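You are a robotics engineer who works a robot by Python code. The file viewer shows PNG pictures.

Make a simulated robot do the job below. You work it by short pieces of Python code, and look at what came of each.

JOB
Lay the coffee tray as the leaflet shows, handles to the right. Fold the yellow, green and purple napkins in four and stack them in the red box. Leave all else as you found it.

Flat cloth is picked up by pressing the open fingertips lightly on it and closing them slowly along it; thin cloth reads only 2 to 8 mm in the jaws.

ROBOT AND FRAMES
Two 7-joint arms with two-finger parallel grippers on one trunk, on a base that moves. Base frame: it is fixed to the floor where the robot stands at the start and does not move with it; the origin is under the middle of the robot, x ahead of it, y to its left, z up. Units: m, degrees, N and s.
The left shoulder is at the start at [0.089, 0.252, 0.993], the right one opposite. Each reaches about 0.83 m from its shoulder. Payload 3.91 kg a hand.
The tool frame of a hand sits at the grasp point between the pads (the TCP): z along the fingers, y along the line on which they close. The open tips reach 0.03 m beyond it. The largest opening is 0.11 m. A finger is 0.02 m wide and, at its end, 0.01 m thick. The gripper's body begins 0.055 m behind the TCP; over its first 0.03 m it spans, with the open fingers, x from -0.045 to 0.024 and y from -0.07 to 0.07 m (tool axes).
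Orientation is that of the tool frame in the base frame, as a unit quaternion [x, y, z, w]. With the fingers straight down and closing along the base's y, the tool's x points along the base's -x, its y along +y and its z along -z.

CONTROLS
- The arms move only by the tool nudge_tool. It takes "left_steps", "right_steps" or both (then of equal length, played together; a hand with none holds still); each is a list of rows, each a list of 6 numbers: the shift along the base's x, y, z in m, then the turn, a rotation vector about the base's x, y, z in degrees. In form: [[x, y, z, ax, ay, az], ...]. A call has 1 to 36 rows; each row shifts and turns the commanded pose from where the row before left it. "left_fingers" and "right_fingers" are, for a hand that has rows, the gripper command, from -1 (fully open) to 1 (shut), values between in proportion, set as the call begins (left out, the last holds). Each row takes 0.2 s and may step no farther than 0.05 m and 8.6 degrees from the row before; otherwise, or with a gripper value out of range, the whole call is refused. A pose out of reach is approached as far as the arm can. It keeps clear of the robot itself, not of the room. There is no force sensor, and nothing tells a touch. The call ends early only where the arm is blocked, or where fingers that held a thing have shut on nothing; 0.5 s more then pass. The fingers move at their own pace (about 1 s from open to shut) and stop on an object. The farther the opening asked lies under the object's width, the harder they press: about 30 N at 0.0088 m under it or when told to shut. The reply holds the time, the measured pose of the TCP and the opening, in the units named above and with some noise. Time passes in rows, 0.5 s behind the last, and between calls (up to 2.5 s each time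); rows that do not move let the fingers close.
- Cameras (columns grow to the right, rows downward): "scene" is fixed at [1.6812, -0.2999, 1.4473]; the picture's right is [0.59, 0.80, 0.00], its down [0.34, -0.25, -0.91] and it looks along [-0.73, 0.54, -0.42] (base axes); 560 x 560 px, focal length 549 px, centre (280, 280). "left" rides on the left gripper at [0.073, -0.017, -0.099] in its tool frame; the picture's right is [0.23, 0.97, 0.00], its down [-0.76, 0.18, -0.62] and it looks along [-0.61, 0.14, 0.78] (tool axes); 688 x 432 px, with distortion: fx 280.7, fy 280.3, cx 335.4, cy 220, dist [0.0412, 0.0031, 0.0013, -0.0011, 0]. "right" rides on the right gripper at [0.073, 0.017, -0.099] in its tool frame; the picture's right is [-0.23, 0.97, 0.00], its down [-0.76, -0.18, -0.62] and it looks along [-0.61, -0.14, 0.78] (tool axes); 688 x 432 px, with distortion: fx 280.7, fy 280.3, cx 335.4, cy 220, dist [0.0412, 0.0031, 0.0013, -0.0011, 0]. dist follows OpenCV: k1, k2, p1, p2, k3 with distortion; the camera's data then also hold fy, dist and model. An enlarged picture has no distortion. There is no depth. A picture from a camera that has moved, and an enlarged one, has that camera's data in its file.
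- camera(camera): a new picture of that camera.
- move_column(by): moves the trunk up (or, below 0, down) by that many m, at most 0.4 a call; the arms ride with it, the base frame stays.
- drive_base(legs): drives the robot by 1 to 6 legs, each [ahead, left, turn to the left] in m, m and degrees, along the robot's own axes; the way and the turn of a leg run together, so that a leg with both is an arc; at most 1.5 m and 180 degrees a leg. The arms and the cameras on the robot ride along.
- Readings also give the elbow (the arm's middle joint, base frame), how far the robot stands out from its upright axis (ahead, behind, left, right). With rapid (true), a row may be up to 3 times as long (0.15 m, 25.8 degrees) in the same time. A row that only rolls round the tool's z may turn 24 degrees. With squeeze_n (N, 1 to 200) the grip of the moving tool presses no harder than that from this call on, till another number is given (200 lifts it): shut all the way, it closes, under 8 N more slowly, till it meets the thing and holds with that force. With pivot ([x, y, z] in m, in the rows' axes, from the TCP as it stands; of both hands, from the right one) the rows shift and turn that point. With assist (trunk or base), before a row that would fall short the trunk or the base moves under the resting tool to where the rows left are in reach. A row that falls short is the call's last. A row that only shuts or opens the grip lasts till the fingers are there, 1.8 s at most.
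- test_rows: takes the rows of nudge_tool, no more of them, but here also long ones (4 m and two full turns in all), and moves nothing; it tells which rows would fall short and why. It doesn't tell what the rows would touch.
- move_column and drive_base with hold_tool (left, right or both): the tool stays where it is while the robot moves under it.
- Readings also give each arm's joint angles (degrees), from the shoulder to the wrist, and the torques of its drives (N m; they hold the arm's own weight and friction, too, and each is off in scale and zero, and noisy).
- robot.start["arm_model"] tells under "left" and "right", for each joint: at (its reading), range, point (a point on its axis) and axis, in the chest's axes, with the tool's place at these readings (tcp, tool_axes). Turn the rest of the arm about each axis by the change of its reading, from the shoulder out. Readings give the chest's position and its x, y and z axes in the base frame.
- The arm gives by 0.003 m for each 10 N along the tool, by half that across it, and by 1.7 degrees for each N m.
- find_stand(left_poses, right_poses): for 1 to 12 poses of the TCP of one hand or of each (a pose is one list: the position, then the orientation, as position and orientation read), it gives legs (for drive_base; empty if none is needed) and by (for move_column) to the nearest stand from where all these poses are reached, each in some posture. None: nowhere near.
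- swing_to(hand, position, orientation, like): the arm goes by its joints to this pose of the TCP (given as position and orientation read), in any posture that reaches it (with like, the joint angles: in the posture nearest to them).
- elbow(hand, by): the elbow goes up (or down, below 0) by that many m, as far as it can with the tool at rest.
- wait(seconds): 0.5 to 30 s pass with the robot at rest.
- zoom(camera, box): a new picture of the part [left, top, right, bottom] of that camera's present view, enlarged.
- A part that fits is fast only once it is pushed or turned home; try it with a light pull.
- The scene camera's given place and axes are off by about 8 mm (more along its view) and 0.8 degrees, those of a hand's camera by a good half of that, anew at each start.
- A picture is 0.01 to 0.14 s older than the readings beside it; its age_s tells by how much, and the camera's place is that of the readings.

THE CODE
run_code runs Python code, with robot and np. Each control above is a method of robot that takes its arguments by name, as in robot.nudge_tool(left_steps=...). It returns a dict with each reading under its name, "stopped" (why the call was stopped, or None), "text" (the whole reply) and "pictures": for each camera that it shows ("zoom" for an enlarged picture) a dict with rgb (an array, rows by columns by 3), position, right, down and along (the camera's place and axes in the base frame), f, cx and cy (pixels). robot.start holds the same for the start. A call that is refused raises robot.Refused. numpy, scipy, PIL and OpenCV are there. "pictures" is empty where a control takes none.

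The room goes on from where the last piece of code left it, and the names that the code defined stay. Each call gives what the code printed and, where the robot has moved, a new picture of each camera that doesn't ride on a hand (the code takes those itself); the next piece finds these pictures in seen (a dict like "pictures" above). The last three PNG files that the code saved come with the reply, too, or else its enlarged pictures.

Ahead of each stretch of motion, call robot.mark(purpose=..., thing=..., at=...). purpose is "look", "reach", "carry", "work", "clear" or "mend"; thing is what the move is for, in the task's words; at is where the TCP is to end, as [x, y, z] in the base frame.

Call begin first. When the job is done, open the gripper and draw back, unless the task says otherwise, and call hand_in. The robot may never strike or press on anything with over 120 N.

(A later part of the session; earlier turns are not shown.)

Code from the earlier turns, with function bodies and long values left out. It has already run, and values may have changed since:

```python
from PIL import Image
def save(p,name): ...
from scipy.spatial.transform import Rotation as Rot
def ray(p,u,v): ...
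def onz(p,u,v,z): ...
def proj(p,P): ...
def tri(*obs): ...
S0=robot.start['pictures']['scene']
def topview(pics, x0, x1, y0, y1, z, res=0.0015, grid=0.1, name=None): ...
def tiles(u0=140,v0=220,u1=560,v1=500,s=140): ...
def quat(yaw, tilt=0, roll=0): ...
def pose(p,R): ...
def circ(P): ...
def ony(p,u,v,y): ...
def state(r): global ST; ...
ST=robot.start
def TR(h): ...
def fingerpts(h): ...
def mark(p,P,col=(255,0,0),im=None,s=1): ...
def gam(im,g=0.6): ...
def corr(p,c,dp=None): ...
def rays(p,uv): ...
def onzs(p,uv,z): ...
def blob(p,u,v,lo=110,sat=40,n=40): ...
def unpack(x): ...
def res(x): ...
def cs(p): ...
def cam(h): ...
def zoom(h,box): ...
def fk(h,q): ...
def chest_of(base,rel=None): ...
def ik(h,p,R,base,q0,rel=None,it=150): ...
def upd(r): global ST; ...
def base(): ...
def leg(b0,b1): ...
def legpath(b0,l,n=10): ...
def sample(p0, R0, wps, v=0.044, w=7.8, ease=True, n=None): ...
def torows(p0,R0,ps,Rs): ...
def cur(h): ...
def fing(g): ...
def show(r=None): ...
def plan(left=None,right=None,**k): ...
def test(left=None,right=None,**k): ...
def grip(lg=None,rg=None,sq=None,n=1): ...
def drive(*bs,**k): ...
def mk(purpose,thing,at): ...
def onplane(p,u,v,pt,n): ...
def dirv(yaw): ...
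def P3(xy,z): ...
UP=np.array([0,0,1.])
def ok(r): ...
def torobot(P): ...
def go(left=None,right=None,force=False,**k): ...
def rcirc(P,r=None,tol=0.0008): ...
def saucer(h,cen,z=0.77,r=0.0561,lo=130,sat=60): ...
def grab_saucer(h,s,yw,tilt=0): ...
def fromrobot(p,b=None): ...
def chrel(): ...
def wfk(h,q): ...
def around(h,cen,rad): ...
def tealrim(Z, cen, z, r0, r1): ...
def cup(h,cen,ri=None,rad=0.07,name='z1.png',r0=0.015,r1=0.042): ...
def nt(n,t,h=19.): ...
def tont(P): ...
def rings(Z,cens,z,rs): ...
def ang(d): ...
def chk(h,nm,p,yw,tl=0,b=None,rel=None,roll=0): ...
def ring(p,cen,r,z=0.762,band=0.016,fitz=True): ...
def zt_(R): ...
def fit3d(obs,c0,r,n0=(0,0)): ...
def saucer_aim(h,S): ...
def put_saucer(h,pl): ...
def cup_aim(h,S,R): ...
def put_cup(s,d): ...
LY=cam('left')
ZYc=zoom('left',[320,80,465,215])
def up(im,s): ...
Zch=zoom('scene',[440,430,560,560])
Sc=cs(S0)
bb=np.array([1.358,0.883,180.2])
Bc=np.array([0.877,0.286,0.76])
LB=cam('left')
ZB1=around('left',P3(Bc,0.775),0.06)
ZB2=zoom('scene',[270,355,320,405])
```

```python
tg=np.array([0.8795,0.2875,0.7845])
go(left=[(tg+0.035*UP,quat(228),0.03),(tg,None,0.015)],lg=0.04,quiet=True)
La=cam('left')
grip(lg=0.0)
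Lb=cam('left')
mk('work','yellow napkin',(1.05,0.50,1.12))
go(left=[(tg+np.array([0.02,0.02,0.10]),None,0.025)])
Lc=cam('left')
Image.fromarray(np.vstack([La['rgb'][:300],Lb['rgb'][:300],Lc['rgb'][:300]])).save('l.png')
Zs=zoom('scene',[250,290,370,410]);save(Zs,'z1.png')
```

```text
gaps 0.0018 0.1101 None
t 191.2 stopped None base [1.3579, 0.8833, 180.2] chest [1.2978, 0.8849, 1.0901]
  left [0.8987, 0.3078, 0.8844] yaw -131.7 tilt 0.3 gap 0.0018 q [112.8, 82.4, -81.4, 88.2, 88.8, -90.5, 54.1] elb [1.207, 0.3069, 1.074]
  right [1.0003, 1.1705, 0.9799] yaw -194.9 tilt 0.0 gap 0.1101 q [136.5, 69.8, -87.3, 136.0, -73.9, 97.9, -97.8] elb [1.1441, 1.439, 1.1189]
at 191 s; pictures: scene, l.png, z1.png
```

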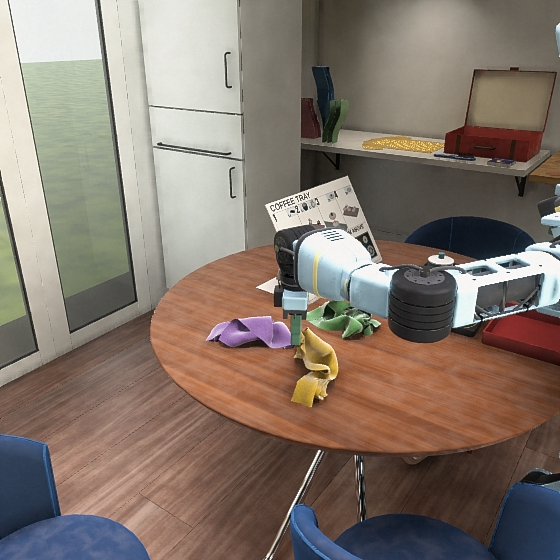

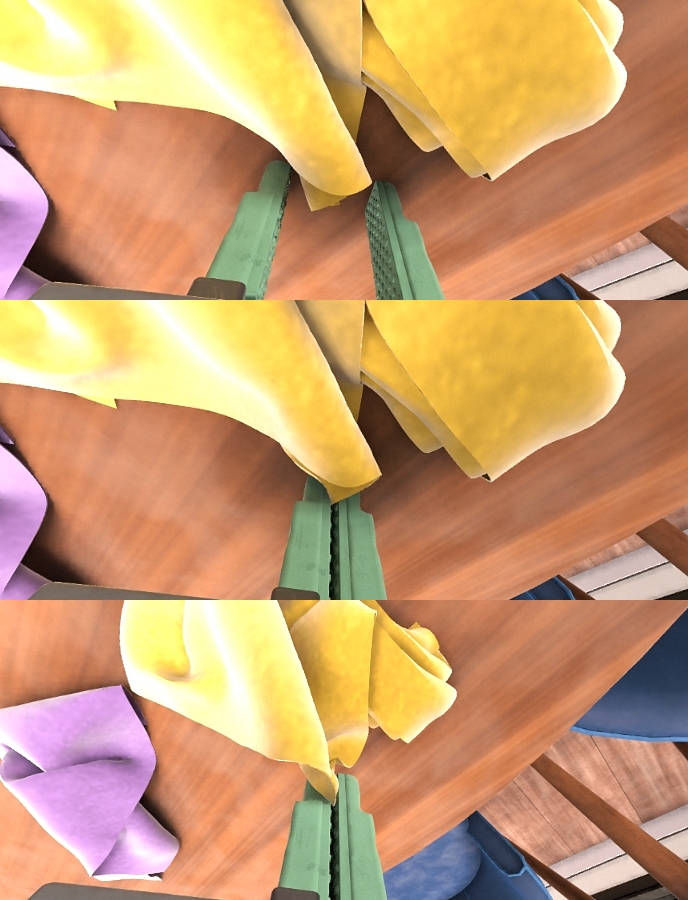

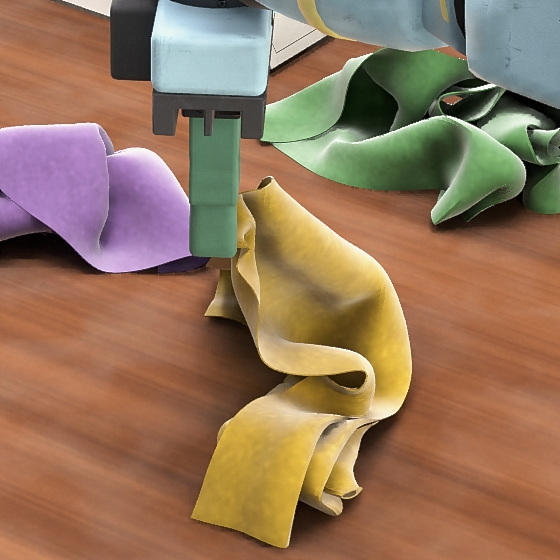

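```python
go(left=[((0.94,0.38,1.05),quat(222,8)),((1.0,0.53,1.22),quat(215,25))])
def sc(box,name,s=1,g=1.0):
    Z=zoom('scene',box); im=gam(Z['rgb'],g)
    Image.fromarray(up(im,s) if s!=1 else im).save(name); return Z
ZH=sc([260,110,540,390],'z1.png',1.7)
```

```text
NOT MOVED: left hand would fall short: row 8, 9, 10, 11 (row 8: joint 1, 6 at its end (1 is at the shoulder); short by 0.041 m and 3.0 degrees; another posture of the arm reaches the last pose; with assist the robot looks for a place from which the rows are in reach)
Traceback (most recent call last):
  File "code78", line 2, in <module>
    go(left=[((0.94,0.38,1.05),quat(222,8)),((1.0,0.53,1.22),quat(215,25))])
    ~~^^^^^^^^^^^^^^^^^^^^^^^^^^^^^^^^^^^^^^^^^^^^^^^^^^^^^^^^^^^^^^^^^^^^^^
  File "code22", line 8, in go
    if not ok(r): print('NOT MOVED:',r['text']); raise RuntimeError('path short')
                                                 ^^^^^^^^^^^^^^^^^^^^^^^^^^^^^^^^
RuntimeError: path short
at 191 s; pictures: scene
```

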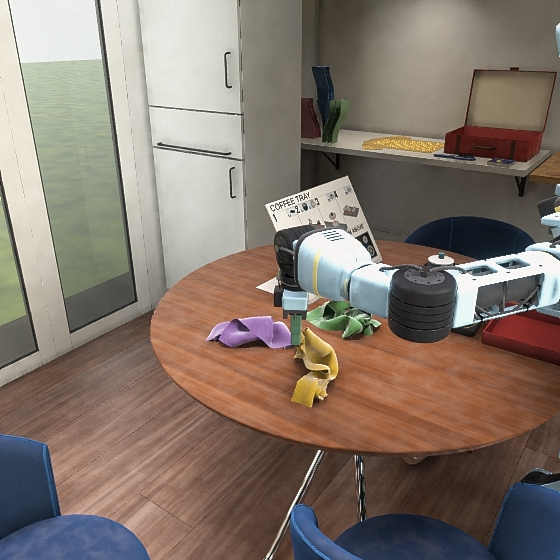

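```python
def ori(yaw,tilt=0,lean=None):
    lean=yaw if lean is None else lean
    return Rot.from_rotvec(-np.radians(tilt)*dirv(lean+90))*quat(yaw)
def sc(box,name,s=1,g=1.0):
    Z=zoom('scene',box); im=gam(Z['rgb'],g)
    Image.fromarray(up(im,s) if s!=1 else im).save(name); return Z
go(left=[((0.93,0.38,1.05),ori(228,12,150)),((0.98,0.54,1.22),ori(228,38,150))])
ZH=sc([260,110,540,390],'z1.png',1.7)
```

```text
t 193.9 stopped None base [1.3579, 0.8832, 180.2] chest [1.2976, 0.8848, 1.0898]
  left [0.9799, 0.5406, 1.2194] yaw -135.1 tilt 38.0 gap 0.0018 q [148.5, 77.3, -58.3, 117.8, 114.4, -100.3, 99.8] elb [1.1989, 0.3141, 1.1392]
  right [1.0002, 1.1704, 0.9798] yaw -194.9 tilt 0.0 gap 0.1101 q [136.6, 69.8, -87.3, 136.0, -73.9, 98.0, -97.8] elb [1.1441, 1.439, 1.1189]
at 194 s; pictures: scene, z1.png
```

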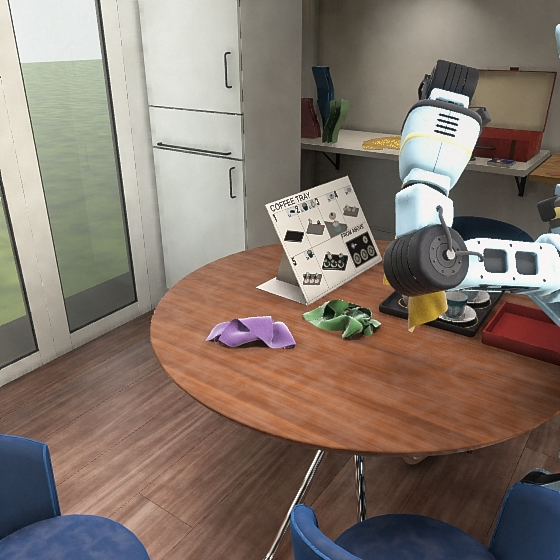

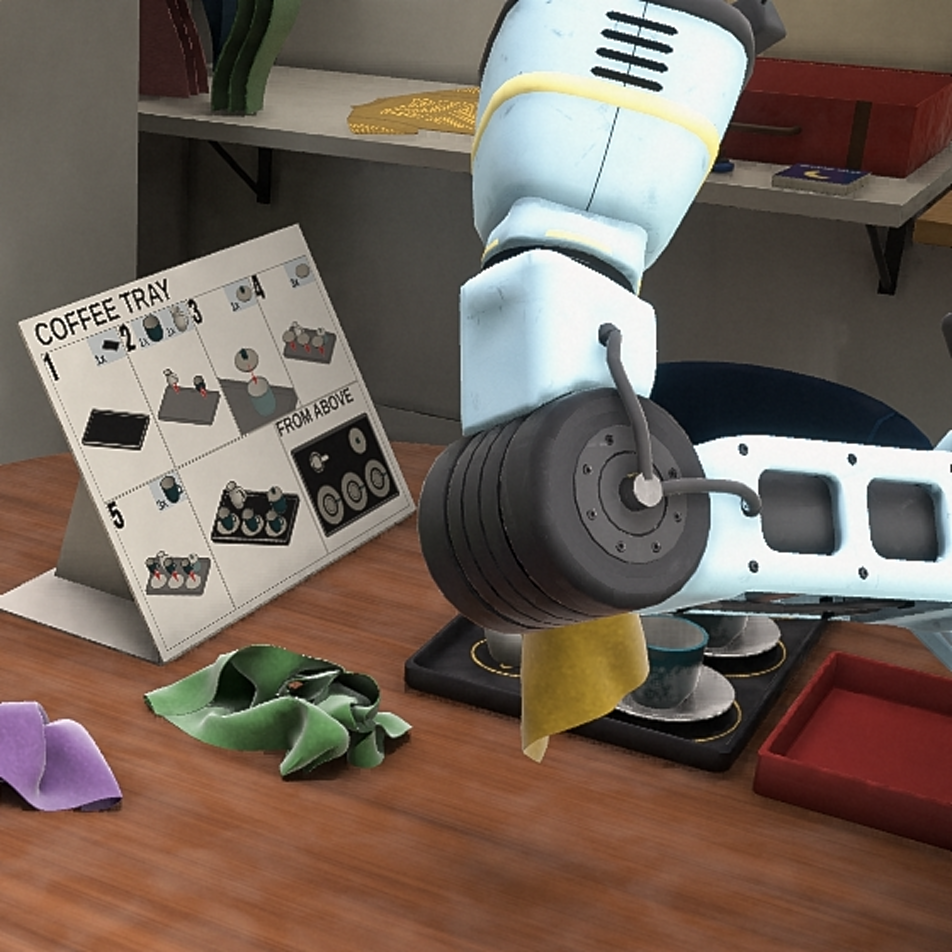

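```python
mk('reach','yellow napkin',(0.99,0.58,0.98))
drive(np.array([1.435,0.91,204.]),hold_tool='left')
CHREL=chrel()
go(right=[((1.03,0.74,1.0),quat(250,55))],rg=0.06)
RH=cam('right'); Image.fromarray(up(RH['rgb'],1.5)).save('r.png')
ZH=sc([330,130,530,380],'z1.png',1.5)
LH=cam('left'); save(LH,'l.png')
```

```text
t 198.0 stopped None base [1.4304, 0.9105, -156.6] chest [1.3777, 0.8881, 1.0896]
  left [0.9763, 0.5419, 1.2191] yaw -135.3 tilt 38.0 gap 0.0018 q [139.8, 38.2, -65.2, 86.1, 103.3, -88.5, 80.1] elb [1.2979, 0.377, 1.1799]
  right [0.9913, 1.0304, 0.9798] yaw -171.3 tilt 0.0 gap 0.1101 q [136.6, 69.7, -87.3, 136.0, -73.9, 98.0, -97.7] elb [1.015, 1.3339, 1.119]
stands out [0.58, 0.31, 0.52, 0.62]
t 201.0 stopped None base [1.4305, 0.9104, -156.6] chest [1.3777, 0.8878, 1.0884]
  left [0.9767, 0.5417, 1.2192] yaw -135.3 tilt 38.0 gap 0.0018 q [140.1, 38.1, -65.1, 85.9, 103.4, -88.6, 80.0] elb [1.2979, 0.377, 1.1799]
  right [1.0302, 0.7391, 1.0001] yaw -109.7 tilt 55.1 gap 0.0605 q [126.2, 35.9, -88.0, 137.3, -133.2, 62.1, -112.4] elb [0.9309, 1.1551, 1.1028]
at 201 s; pictures: scene, r.png, z1.png, l.png
```

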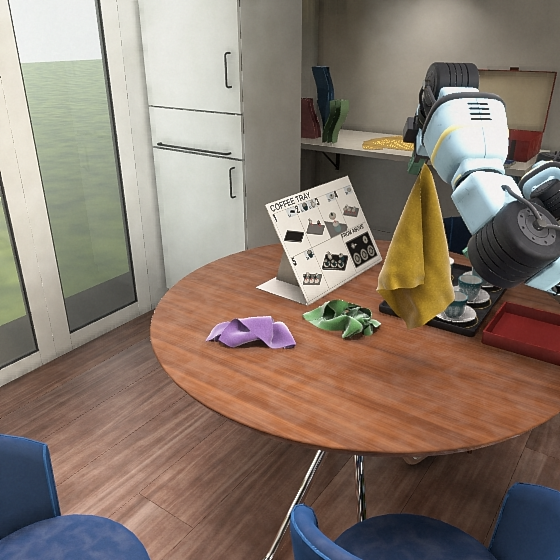

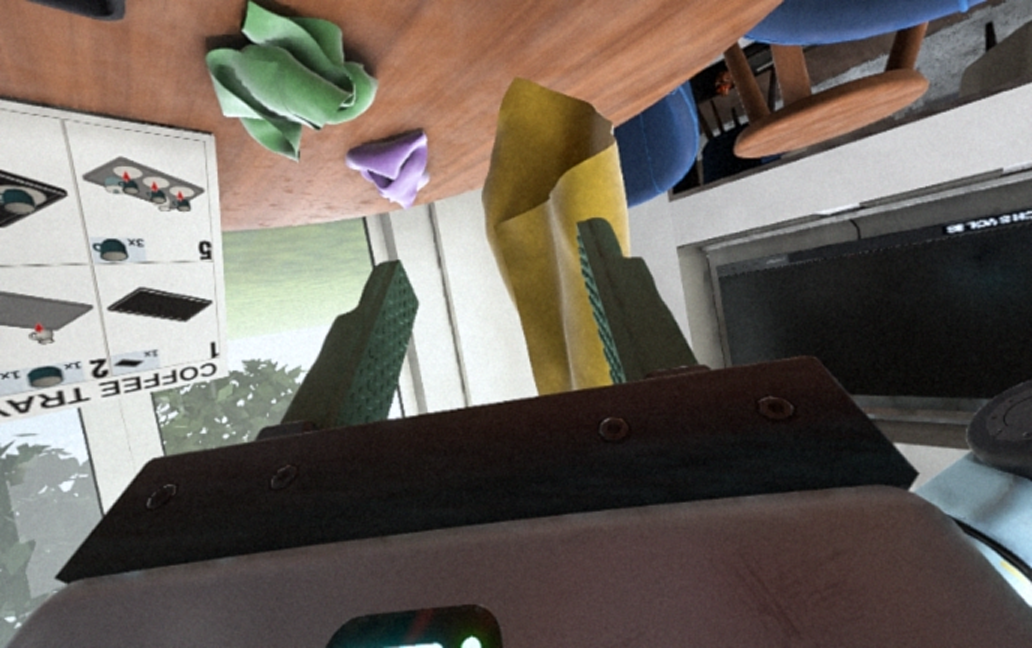

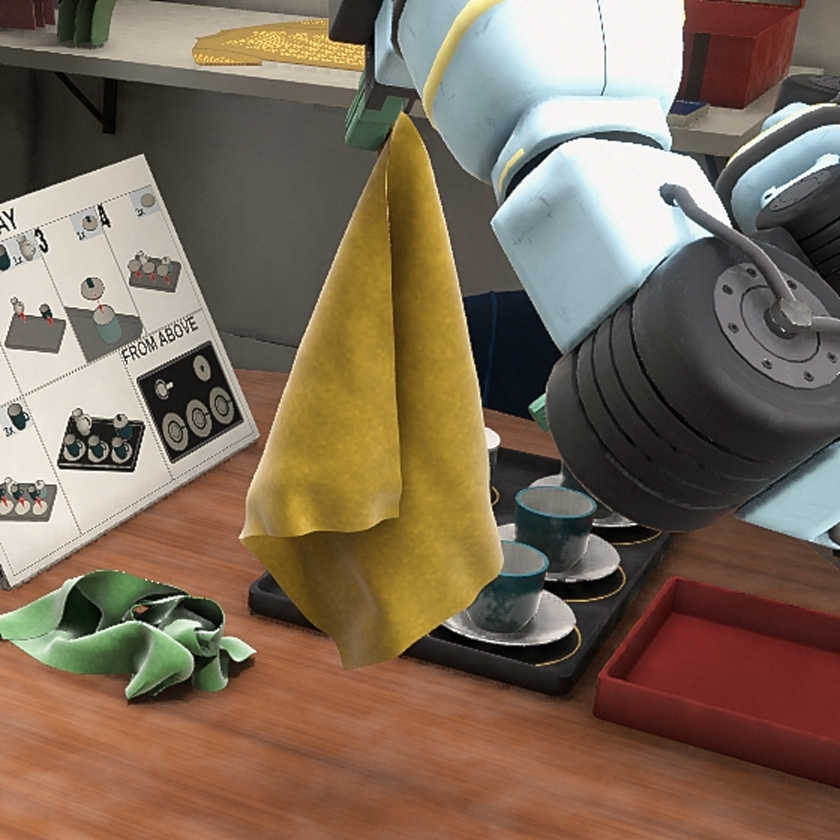

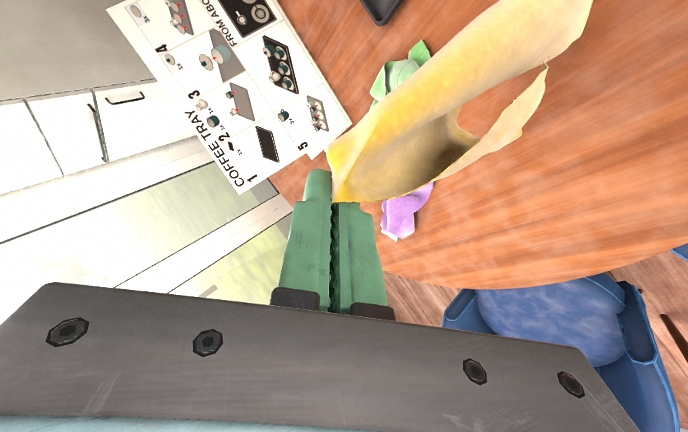

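```python
ZR1=zoom('right',[260,35,480,275]); Image.fromarray(up(gam(ZR1['rgb'],.7),1.5)).save('z1.png')
ZL1=zoom('left',[320,0,640,215]); Image.fromarray(up(ZL1['rgb'],1.5)).save('z2.png')
print(ZR1['rgb'].shape)
```

```text
(433, 688, 3)
at 201 s; pictures: z1.png, z2.png
```

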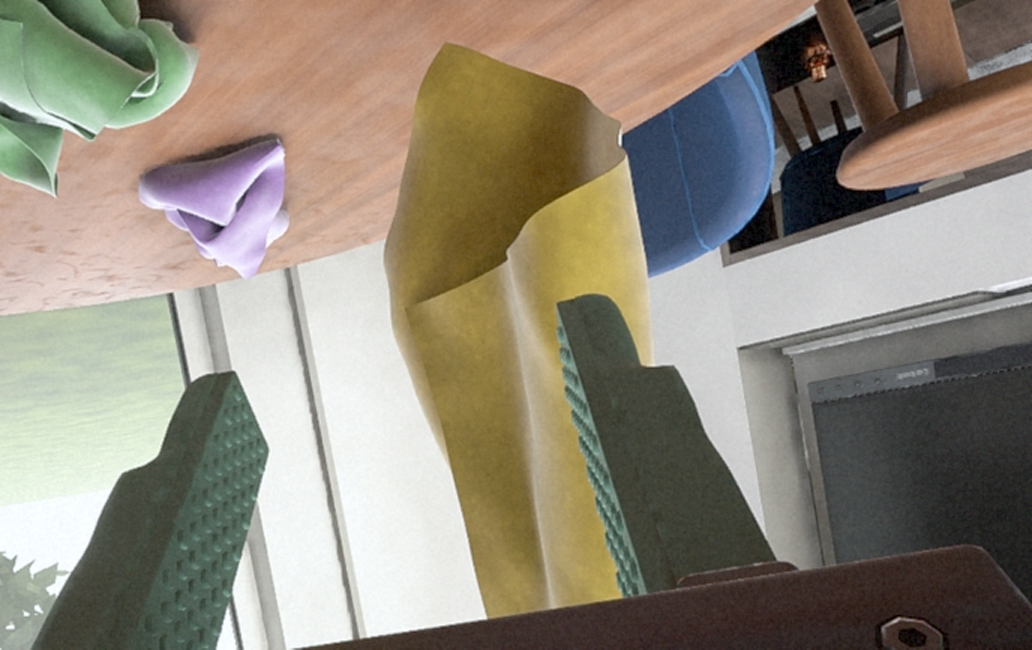

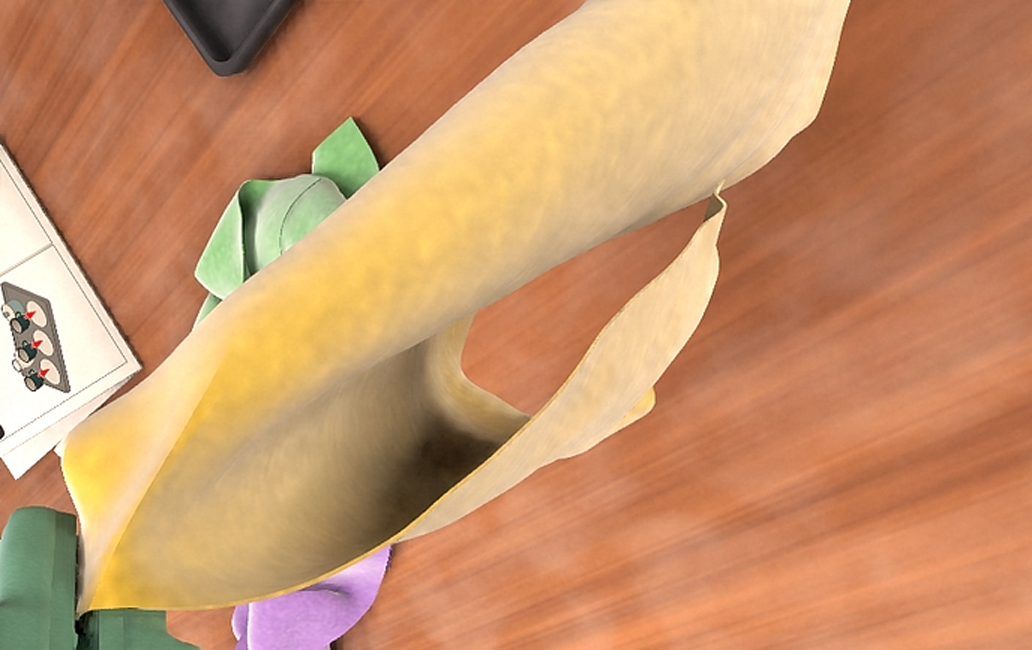

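```python
p,R=TR('left'); G=p+R.apply([0.005,0,0.026]); print('grip',G)
A_,e_=tri((ZH,398/1.5,515/1.5),(ZL1,720/1.5,190/1.5)); print('A',A_,e_,np.linalg.norm(A_-G))
D_,e_=tri((ZH,345/1.5,668/1.5),(ZR1,446/1.5,42/1.5)); print('D',D_,e_,np.linalg.norm(D_-G))
F_,e_=tri((ZH,500/1.5,570/1.5),(ZR1,622/1.5,135/1.5)); print('fold right',F_,e_,np.linalg.norm(F_-G))
F2_,e_=tri((ZH,242/1.5,538/1.5),(ZR1,386/1.5,262/1.5)); print('fold left',F2_,e_,np.linalg.norm(F2_-G))
for nm,uv in (('C',(408,309)),('kink',(508,258)),('m',(560,197))):
    o,d=ray(ZR1,uv[0]/1.5,uv[1]/1.5)
    for t in (0.2,0.22,0.24,0.26,0.28,0.3): X=o+t*d; print(nm,t,X.round(3),round(np.linalg.norm(X-G),4),(proj(ZH,X)[0]*1.5).round(),(proj(ZL1,X)[0]*1.5).round())
```

```text
grip [0.9659 0.5534 1.198 ]
A [1.0145 0.5514 0.9706] [0.0016932127951732353, 0.001693212795173184] 0.232637342302738
D [0.981  0.5578 0.8428] [0.0027219033311468477, 0.0027219033311466673] 0.35562125979542564
fold right [1.0488 0.6177 0.9223] [0.005041584013515021, 0.005041584013514846] 0.2949811905201546
fold left [0.9156 0.524  0.9138] [0.010991585802565124, 0.010991585802565311] 0.2902023209239704
C 0.2 [1.004 0.673 0.961] 0.2684 [509. 477.] [ 588. -300.]
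C 0.22 [0.995 0.656 0.957] 0.2634 [481. 484.] [ 569. -188.]
C 0.24 [0.986 0.638 0.953] 0.2598 [452. 492.] [552. -90.]
C 0.26 [0.977 0.621 0.95 ] 0.2577 [423. 499.] [537.  -2.]
C 0.28 [0.968 0.603 0.946] 0.2572 [394. 507.] [523.  77.]
C 0.3 [0.96  0.586 0.942] 0.2582 [365. 514.] [511. 148.]
kink 0.2 [1.029 0.665 0.954] 0.2755 [531. 503.] [ 722. -339.]
kink 0.22 [1.023 0.646 0.949] 0.2713 [504. 513.] [ 706. -223.]
kink 0.24 [1.016 0.628 0.945] 0.2686 [477. 523.] [ 692. -119.]
kink 0.26 [1.01  0.609 0.94 ] 0.2673 [450. 533.] [679. -27.]
kink 0.28 [1.004 0.591 0.936] 0.2675 [423. 544.] [668.  56.]
kink 0.3 [0.997 0.572 0.931] 0.2692 [395. 554.] [658. 130.]
m 0.2 [1.044 0.663 0.943] 0.288 [547. 526.] [ 808. -377.]
m 0.22 [1.039 0.644 0.938] 0.2852 [521. 539.] [ 795. -260.]
m 0.24 [1.034 0.626 0.932] 0.2838 [496. 551.] [ 783. -156.]
m 0.26 [1.029 0.607 0.927] 0.2839 [470. 564.] [773. -63.]
m 0.28 [1.025 0.589 0.921] 0.2853 [444. 577.] [764.  21.]
m 0.3 [1.02  0.57  0.915] 0.2881 [418. 590.] [755.  97.]
at 201 s; pictures: none, as the robot has not moved
```

```python
def tipgo(R,tip,off=(0,0,0.026)): return np.array(tip)-R.apply(off)
p,R=cur('left'); G=p+R.apply([0.005,0,0.026])
R2_=Rot.from_euler('z',55,degrees=True)*R
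mk('work','yellow napkin',tipgo(R2_,(0.985,0.53,1.198),(0.005,0,0.026)))
go(left=[(tipgo(R2_,(0.985,0.53,1.198),(0.005,0,0.026)),R2_)],w=7)
ZR1=zoom('right',[260,35,480,275]); Image.fromarray(up(gam(ZR1['rgb'],.7),1.5)).save('z1.png')
ZL1=zoom('left',[320,0,640,215]); Image.fromarray(up(ZL1['rgb'],1.5)).save('z2.png')
ZH=sc([350,150,550,350],'z3.png',1.5)
```

```text
t 203.2 stopped None base [1.4305, 0.9104, -156.6] chest [1.3779, 0.8877, 1.09]
  left [1.0005, 0.5316, 1.2189] yaw -80.4 tilt 38.2 gap 0.0018 q [150.3, 35.9, -76.3, 98.6, 83.3, -100.4, 140.1] elb [1.305, 0.394, 1.2252]
  right [1.0304, 0.7395, 1.0] yaw -109.8 tilt 55.2 gap 0.0605 q [125.8, 35.9, -88.2, 137.4, -133.5, 62.0, -112.3] elb [0.9308, 1.155, 1.1041]
at 204 s; pictures: scene, z1.png, z2.png, z3.png
```

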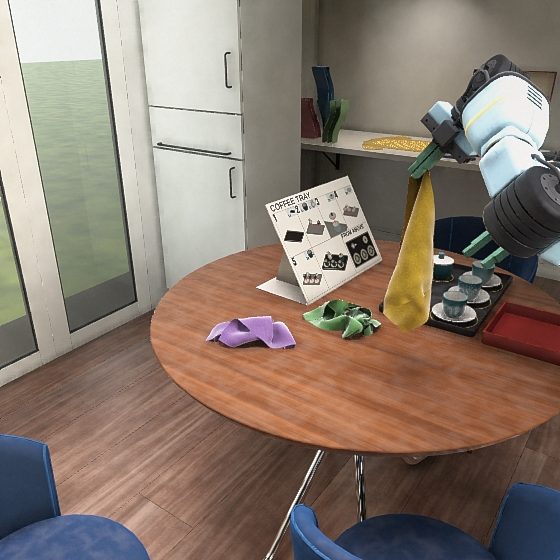

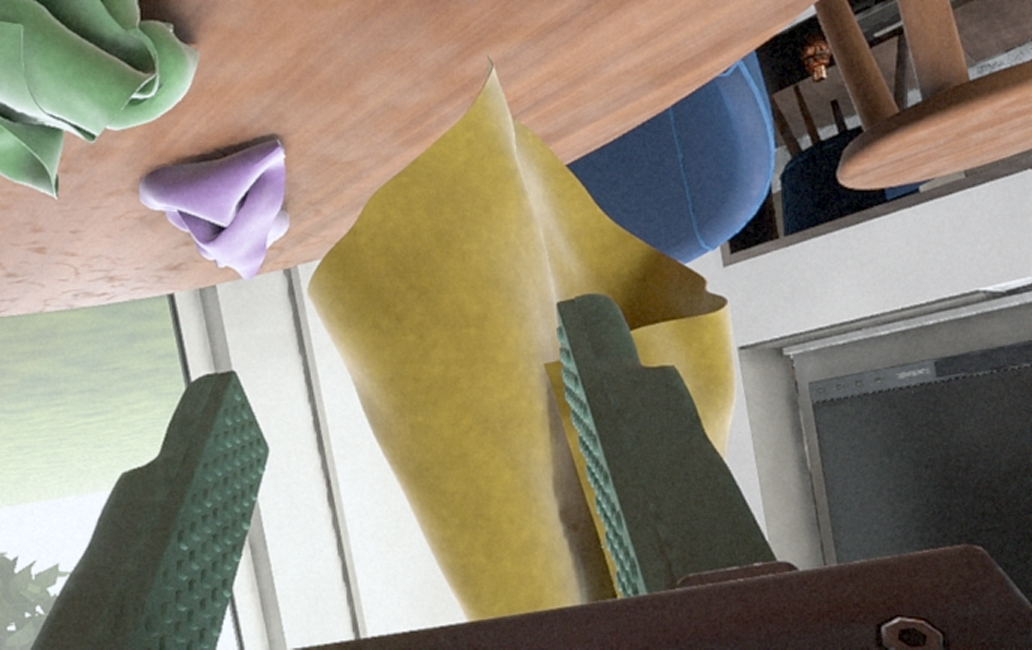

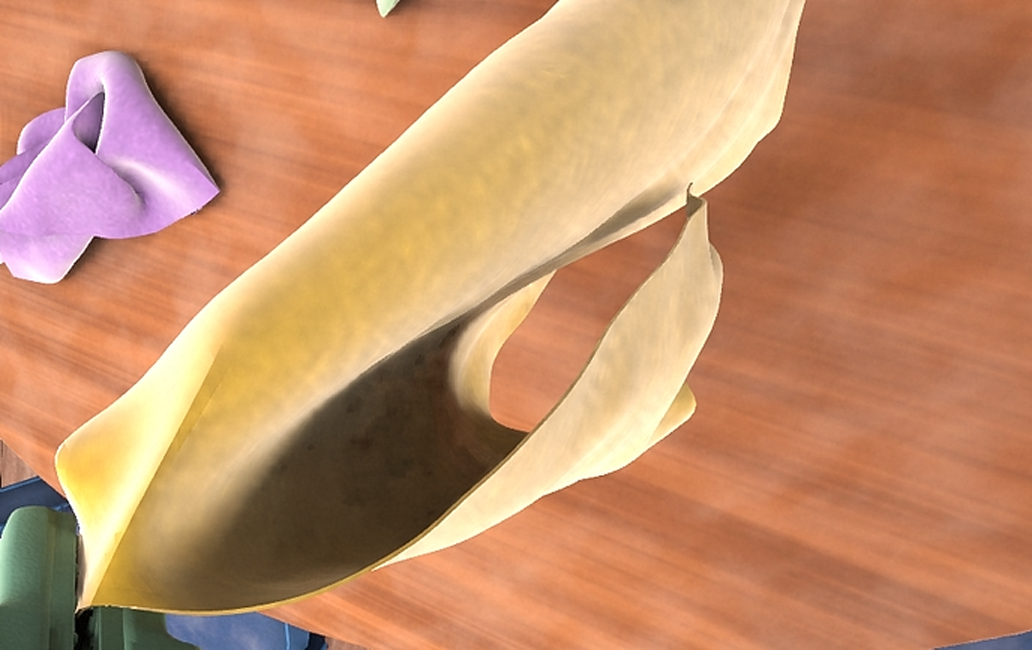

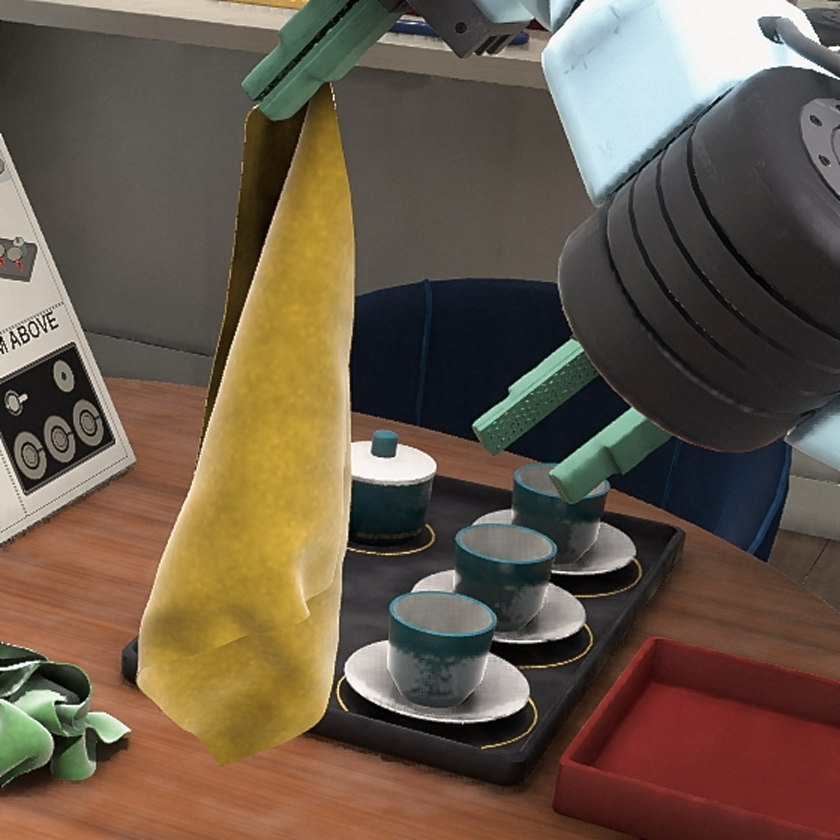

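```python
p,R=TR('left'); G=p+R.apply([0.005,0,0.026])
A_,e_=tri((ZR1,545/1.5,363/1.5),(ZL1,690/1.5,184/1.5)); print('A',A_,e_,np.linalg.norm(A_-G))
for uv,z in [((707,200),A_[2]-.001),((709,240),A_[2]-.003),((722,275),A_[2]-.006),((690,375),A_[2]-.015),((620,470),A_[2]-.025),((600,340),1.05)]:
    print(uv,onz(ZL1,uv[0]/1.5,uv[1]/1.5,z).round(3))
print('body ridge',tri((ZR1,490/1.5,58/1.5),(ZH,322/1.5,725/1.5)))
for uv in [(800,10),(778,125),(700,195),(640,228),(555,272)]: print('body',uv,[onz(ZL1,uv[0]/1.5,uv[1]/1.5,z).round(3) for z in (0.97,0.92)])
for t in (0.2,0.23,0.26,0.29):
    o,d=ray(ZR1,549/1.5,365/1.5); print((o+t*d).round(3), (proj(ZH,o+t*d)[0]*1.5).round())
```

```text
A [1.0051 0.5678 0.9717] [0.001957751994858429, 0.0019577519948583266] 0.23019268400169765
(707, 200) [1.013 0.566 0.971]
(709, 240) [1.021 0.559 0.969]
(722, 275) [1.031 0.554 0.966]
(690, 375) [1.047 0.527 0.957]
(620, 470) [1.056 0.487 0.947]
(600, 340) [1.019 0.548 1.05 ]
body ridge (array([1.0079, 0.5831, 0.8653]), [0.0006993591984819265, 0.0006993591984815872])
body (800, 10) [array([0.998, 0.606, 0.97 ]), array([0.995, 0.603, 0.92 ])]
body (778, 125) [array([1.014, 0.587, 0.97 ]), array([1.013, 0.581, 0.92 ])]
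body (700, 195) [array([1.011, 0.566, 0.97 ]), array([1.01 , 0.557, 0.92 ])]
body (640, 228) [array([1.005, 0.552, 0.97 ]), array([1.003, 0.541, 0.92 ])]
body (555, 272) [array([0.994, 0.53 , 0.97 ]), array([0.99 , 0.516, 0.92 ])]
[1.033 0.659 0.981] [482. 501.]
[1.024 0.631 0.979] [432. 514.]
[1.015 0.602 0.976] [380. 526.]
[1.006 0.573 0.973] [329. 539.]
at 204 s; pictures: none, as the robot has not moved
```

```python
def dens(P,n=200):
    P=np.array(P,float); s=np.r_[0,np.cumsum(np.linalg.norm(np.diff(P,axis=0),axis=1))]; t=np.linspace(0,s[-1],n)
    return np.c_[np.interp(t,s,P[:,0]),np.interp(t,s,P[:,1])]
def match(p1,uv1,p2,curve):
    best=min((tri((p1,*uv1),(p2,*c)) for c in dens(curve)),key=lambda t:t[1][0]); return best[0].round(4),round(best[1][0],4)
hemL=np.array([(690,184),(688,215),(660,262),(610,325),(570,395),(530,435),(460,510),(400,555),(300,598)])/1.5
for uv in [(545,363),(562,425),(580,490),(598,545),(615,598)]: print('hem',match(ZR1,np.array(uv)/1.5,ZL1,hemL))
ridS=np.array([(322,725),(337,680),(343,560),(350,430),(352,330),(355,230),(345,150)])/1.5
for uv in [(517,150),(540,250),(550,370),(553,450),(565,530),(585,598)]: print('ridge',match(ZR1,np.array(uv)/1.5,ZH,ridS))
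```

```text
hem (array([1.0051, 0.5678, 0.9717]), 0.002)
hem (array([1.0073, 0.5717, 0.9957]), 0.0006)
hem (array([1.01  , 0.5745, 1.0203]), 0.0001)
hem (array([1.0133, 0.5757, 1.0411]), 0.0001)
hem (array([1.0156, 0.5736, 1.0616]), 0.0)
ridge (array([1.012 , 0.5856, 0.9   ]), 0.0)
ridge (array([1.0127, 0.581 , 0.9337]), 0.0003)
ridge (array([1.0089, 0.5818, 0.9757]), 0.0002)
ridge (array([1.0054, 0.5836, 1.004 ]), 0.0)
ridge (array([1.0042, 0.5822, 1.0333]), 0.0)
ridge (array([1.0055, 0.5768, 1.0597]), 0.0003)
at 204 s; pictures: none, as the robot has not moved
```

```python
hemS=np.array([(247,112),(228,290),(203,450),(188,540)])/1.5
Cc,e_=match(ZR1,np.array((310,288))/1.5,ZH,hemS); print('C',Cc,e_,np.linalg.norm(Cc-G),ang(Cc-np.array([1.008,0.582,0])))
p,R=cur('left'); R2_=Rot.from_euler('z',-85,degrees=True)*R
Gt=np.array([0.995,0.50,1.198])
mk('work','yellow napkin',tipgo(R2_,Gt,(0.005,0,0.026)))
go(left=[(tipgo(R2_,Gt,(0.005,0,0.026)),R2_)],right=[((1.0,0.73,0.985),quat(272,62))],w=7,rg=0.045)
ZR1=zoom('right',[220,35,480,275]); Image.fromarray(up(gam(ZR1['rgb'],.7),1.5)).save('z1.png')
ZL1=zoom('left',[320,0,640,215]); Image.fromarray(up(ZL1['rgb'],1.5)).save('z2.png')
ZH=sc([350,150,550,350],'z3.png',1.5)
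```

```text
C [0.9111 0.5819 0.928 ] 0.0077 0.2845111781635065 -179.94087124956354
t 207.5 stopped None base [1.4305, 0.9104, -156.6] chest [1.3788, 0.8881, 1.0937]
  left [0.9985, 0.4847, 1.2189] yaw -165.1 tilt 38.2 gap 0.0018 q [135.9, 38.1, -60.1, 68.7, 116.3, -102.1, 41.0] elb [1.294, 0.3748, 1.1691]
  right [1.0002, 0.7294, 0.9843] yaw -88.1 tilt 62.2 gap 0.0454 q [125.1, 43.8, -96.7, 126.2, -118.1, 26.4, -147.9] elb [0.9401, 1.1999, 1.099]
at 208 s; pictures: scene, z1.png, z2.png, z3.png
```

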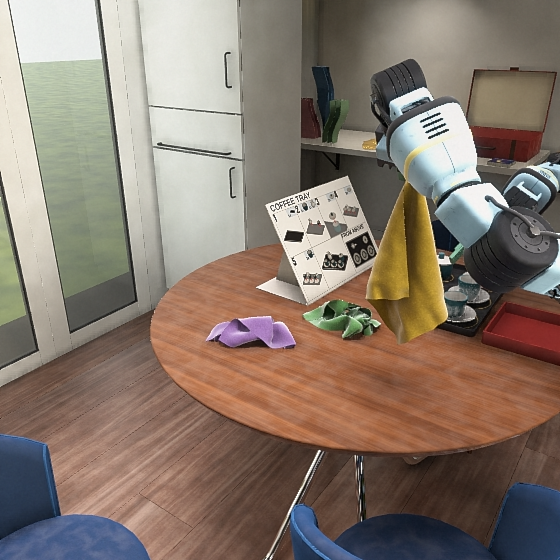

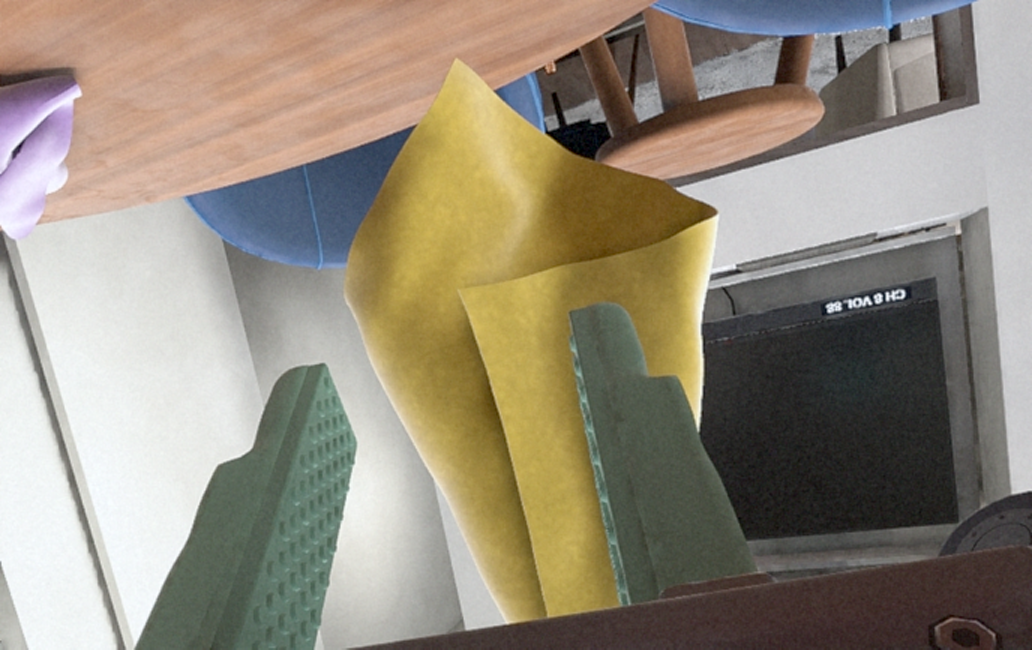

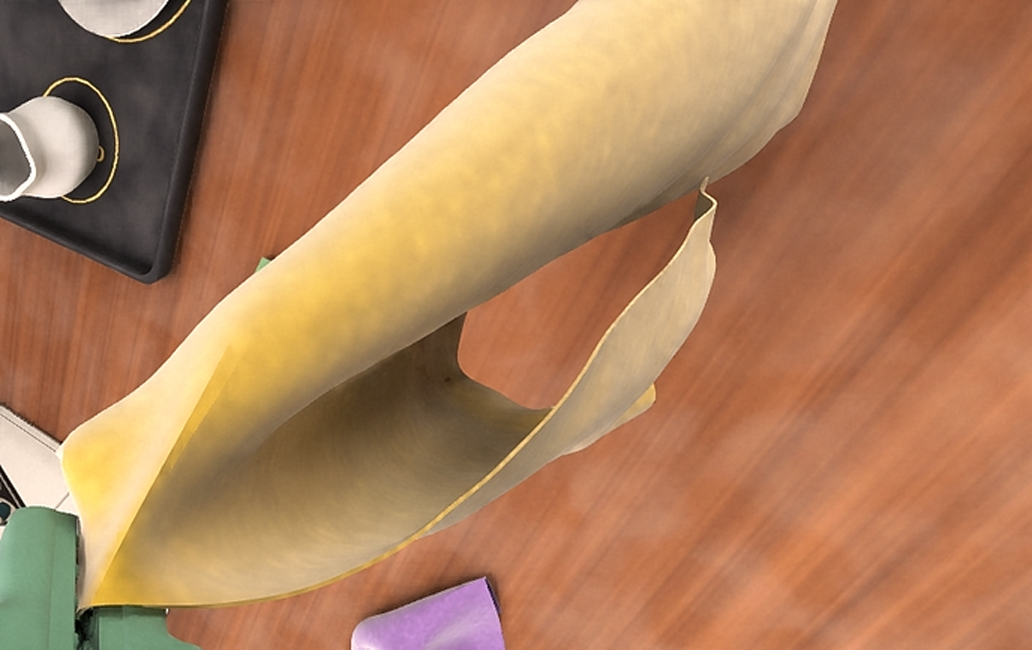

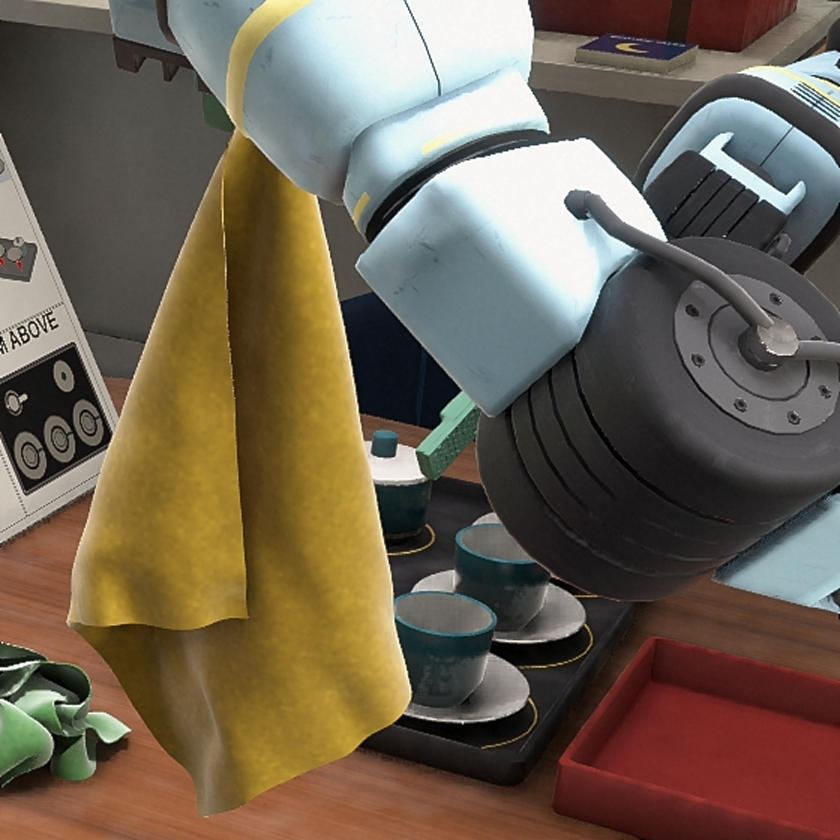

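```python
def moved(pic,G0,yaw0,G1,yaw1):
    Rz=Rot.from_euler('z',yaw1-yaw0,degrees=True); q=dict(pic)
    q['position']=Rz.apply(pic['position']-G0)+G1
    for k_ in('right','down','along'): q[k_]=Rz.apply(pic[k_])
    return q
p,R=TR('left'); G=p+R.apply([0.005,0,0.026]); G0=np.array([0.9659,0.5534,1.198])
RHm=moved(RH,G0,-135.3,G,-165.1)
Cc,e_=tri((RHm,497/1.5,224/1.5),(ZR1,457/1.5,290/1.5)); print('G',G,'C',Cc,e_,np.linalg.norm(Cc-G))
print('right fold',tri((ZH,410/1.5,705/1.5),(ZR1,718/1.5,213/1.5)))
print('left fold',tri((ZH,68/1.5,622/1.5),(ZR1,345/1.5,295/1.5)))
print('D',tri((ZH,205/1.5,815/1.5),(ZR1,456/1.5,59/1.5)))
print('A',tri((ZH,247/1.5,617/1.5),(ZL1,706/1.5,178/1.5)))
hem0=np.array([(497,224),(520,213),(549,202),(553,188),(570,170),(612,147)])/1.5
for uv in [(500,283),(550,268),(600,257),(660,240)]: print(uv,match(ZR1,np.array(uv)/1.5,RHm,hem0))
```

```text
G [0.995  0.5003 1.1978] C [0.9885 0.5181 0.9369] [0.00037012018802553437, 0.00037012018802561666] 0.2615392616532244
right fold (array([1.0954, 0.5319, 0.9309]), [5.605416286579967e-05, 5.6054162866207e-05])
left fold (array([0.9295, 0.4719, 0.9253]), [0.0012469396000595835, 0.0012469396000596032])
D (array([1.0066, 0.4981, 0.8413]), [0.0013984265121591182, 0.0013984265121591288])
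A (array([1.037 , 0.4787, 0.9699]), [0.00023414175417288825, 0.0002341417541729781])
(500, 283) (array([1.007 , 0.5235, 0.9387]), 0.0)
(550, 268) (array([1.0287, 0.51  , 0.9358]), 0.0)
(600, 257) (array([1.0497, 0.5163, 0.9362]), 0.0001)
(660, 240) (array([1.0725, 0.53  , 0.936 ]), 0.0)
at 208 s; pictures: none, as the robot has not moved
```

```python
p,R=cur('left')
for dy in (-25,-40):
  for hd,tl in ((300,75),(315,75),(315,60)):
    R2_=Rot.from_euler('z',dy,degrees=True)*R; Gt=np.array([1.07,0.53,1.198])
    Cn=Gt+Rot.from_euler('z',dy,degrees=True).apply(Cc-G); Rr=quat(hd,tl); tg=tipgo(Rr,Cn+0.01*UP,(0,0,0.015))
    out,end,n=plan(left=[(tipgo(R2_,Gt,(0.005,0,0.026)),R2_)],right=[(tg-0.10*zt_(Rr),Rr),(tg,Rr)])
    print(dy,hd,tl,robot.test_rows(**out)['text'])
    print('   ',ik('right',tg,Rr,base(),ST['right_joint angles'])[:2])
```

```text
-25 300 75 every row is in reach
    (array([ 142.0686,    1.2897, -131.5818,   90.5819, -113.3012,  -31.6521, -141.5849]), 7.106440030634037e-05)
-25 315 75 every row is in reach
    (array([ 141.6597,   -5.8754, -138.2726,   75.6487, -128.5762,  -52.5059, -126.549 ]), 2.1365811486295653e-05)
-25 315 60 every row is in reach
    (array([  90.9667,   -2.2798,  -51.4705,   80.5454,  -89.9979,   73.4986, -170.    ]), 0.18952615563368028)
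-40 300 75 every row is in reach
    (array([ 141.5062,    1.5906, -130.4149,   91.1424, -113.604 ,  -30.2988, -141.9374]), 0.00011458783773598297)
-40 315 75 every row is in reach
    (array([ 141.8139,   -6.0002, -137.9183,   76.3745, -128.2208,  -51.7667, -126.9485]), 9.808099736858754e-05)
-40 315 60 every row is in reach
    (array([  91.0682,   -2.2664,  -52.1803,   81.1212,  -89.9979,   72.8116, -170.    ]), 0.18722843960468274)
at 211 s; pictures: scene
```

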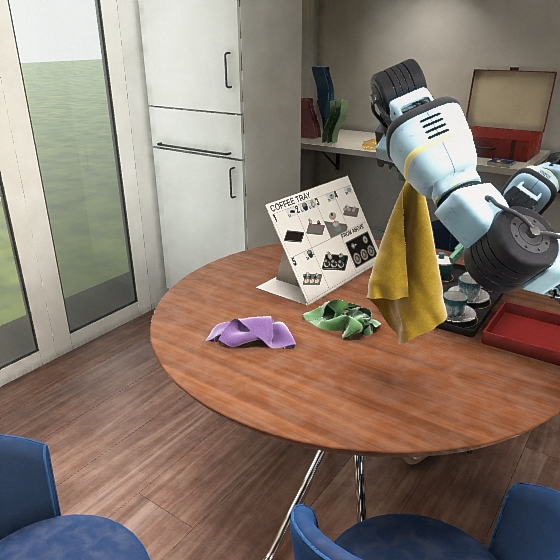

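```python
dy=-40; R2_=Rot.from_euler('z',dy,degrees=True)*R; Gt=np.array([1.07,0.53,1.198])
Cn=Gt+Rot.from_euler('z',dy,degrees=True).apply(Cc-G); Rr=quat(305,72); tg=tipgo(Rr,Cn+0.01*UP,(0,0,0.015))
ZR1m=moved(ZR1,G,-165.1,Gt,-205.1)
mk('reach','yellow napkin',tg)
go(left=[(tipgo(R2_,Gt,(0.005,0,0.026)),R2_)],right=[(tg-0.11*zt_(Rr)+0.01*dirv(35),Rr)],w=6,rg=0.04)
RH2=cam('right')
ZR2=zoom('right',[220,35,480,275]); Image.fromarray(up(gam(mark(ZR2,[Cn]),.7),1.5)).save('z1.png')
ZL2=zoom('left',[320,0,640,215]); Image.fromarray(up(mark(ZL2,[Cn]),1.5)).save('z2.png')
ZH=sc([350,150,550,350],'z3.png',1.5); print(Cn)
```

```text
t 214.0 stopped None base [1.4305, 0.9104, -156.6] chest [1.3785, 0.8879, 1.0928]
  left [1.0625, 0.515, 1.219] yaw -205.4 tilt 38.0 gap 0.0018 q [143.1, 37.4, -74.2, 66.9, 139.2, -115.5, 10.3] elb [1.298, 0.3831, 1.1959]
  right [1.0174, 0.6505, 0.9845] yaw -54.9 tilt 71.9 gap 0.0403 q [147.8, 15.2, -134.2, 96.5, -136.6, -39.2, -124.6] elb [0.9601, 1.053, 1.2112]
[1.0765 0.5478 0.9371]
at 215 s; pictures: scene, z1.png, z2.png, z3.png
```

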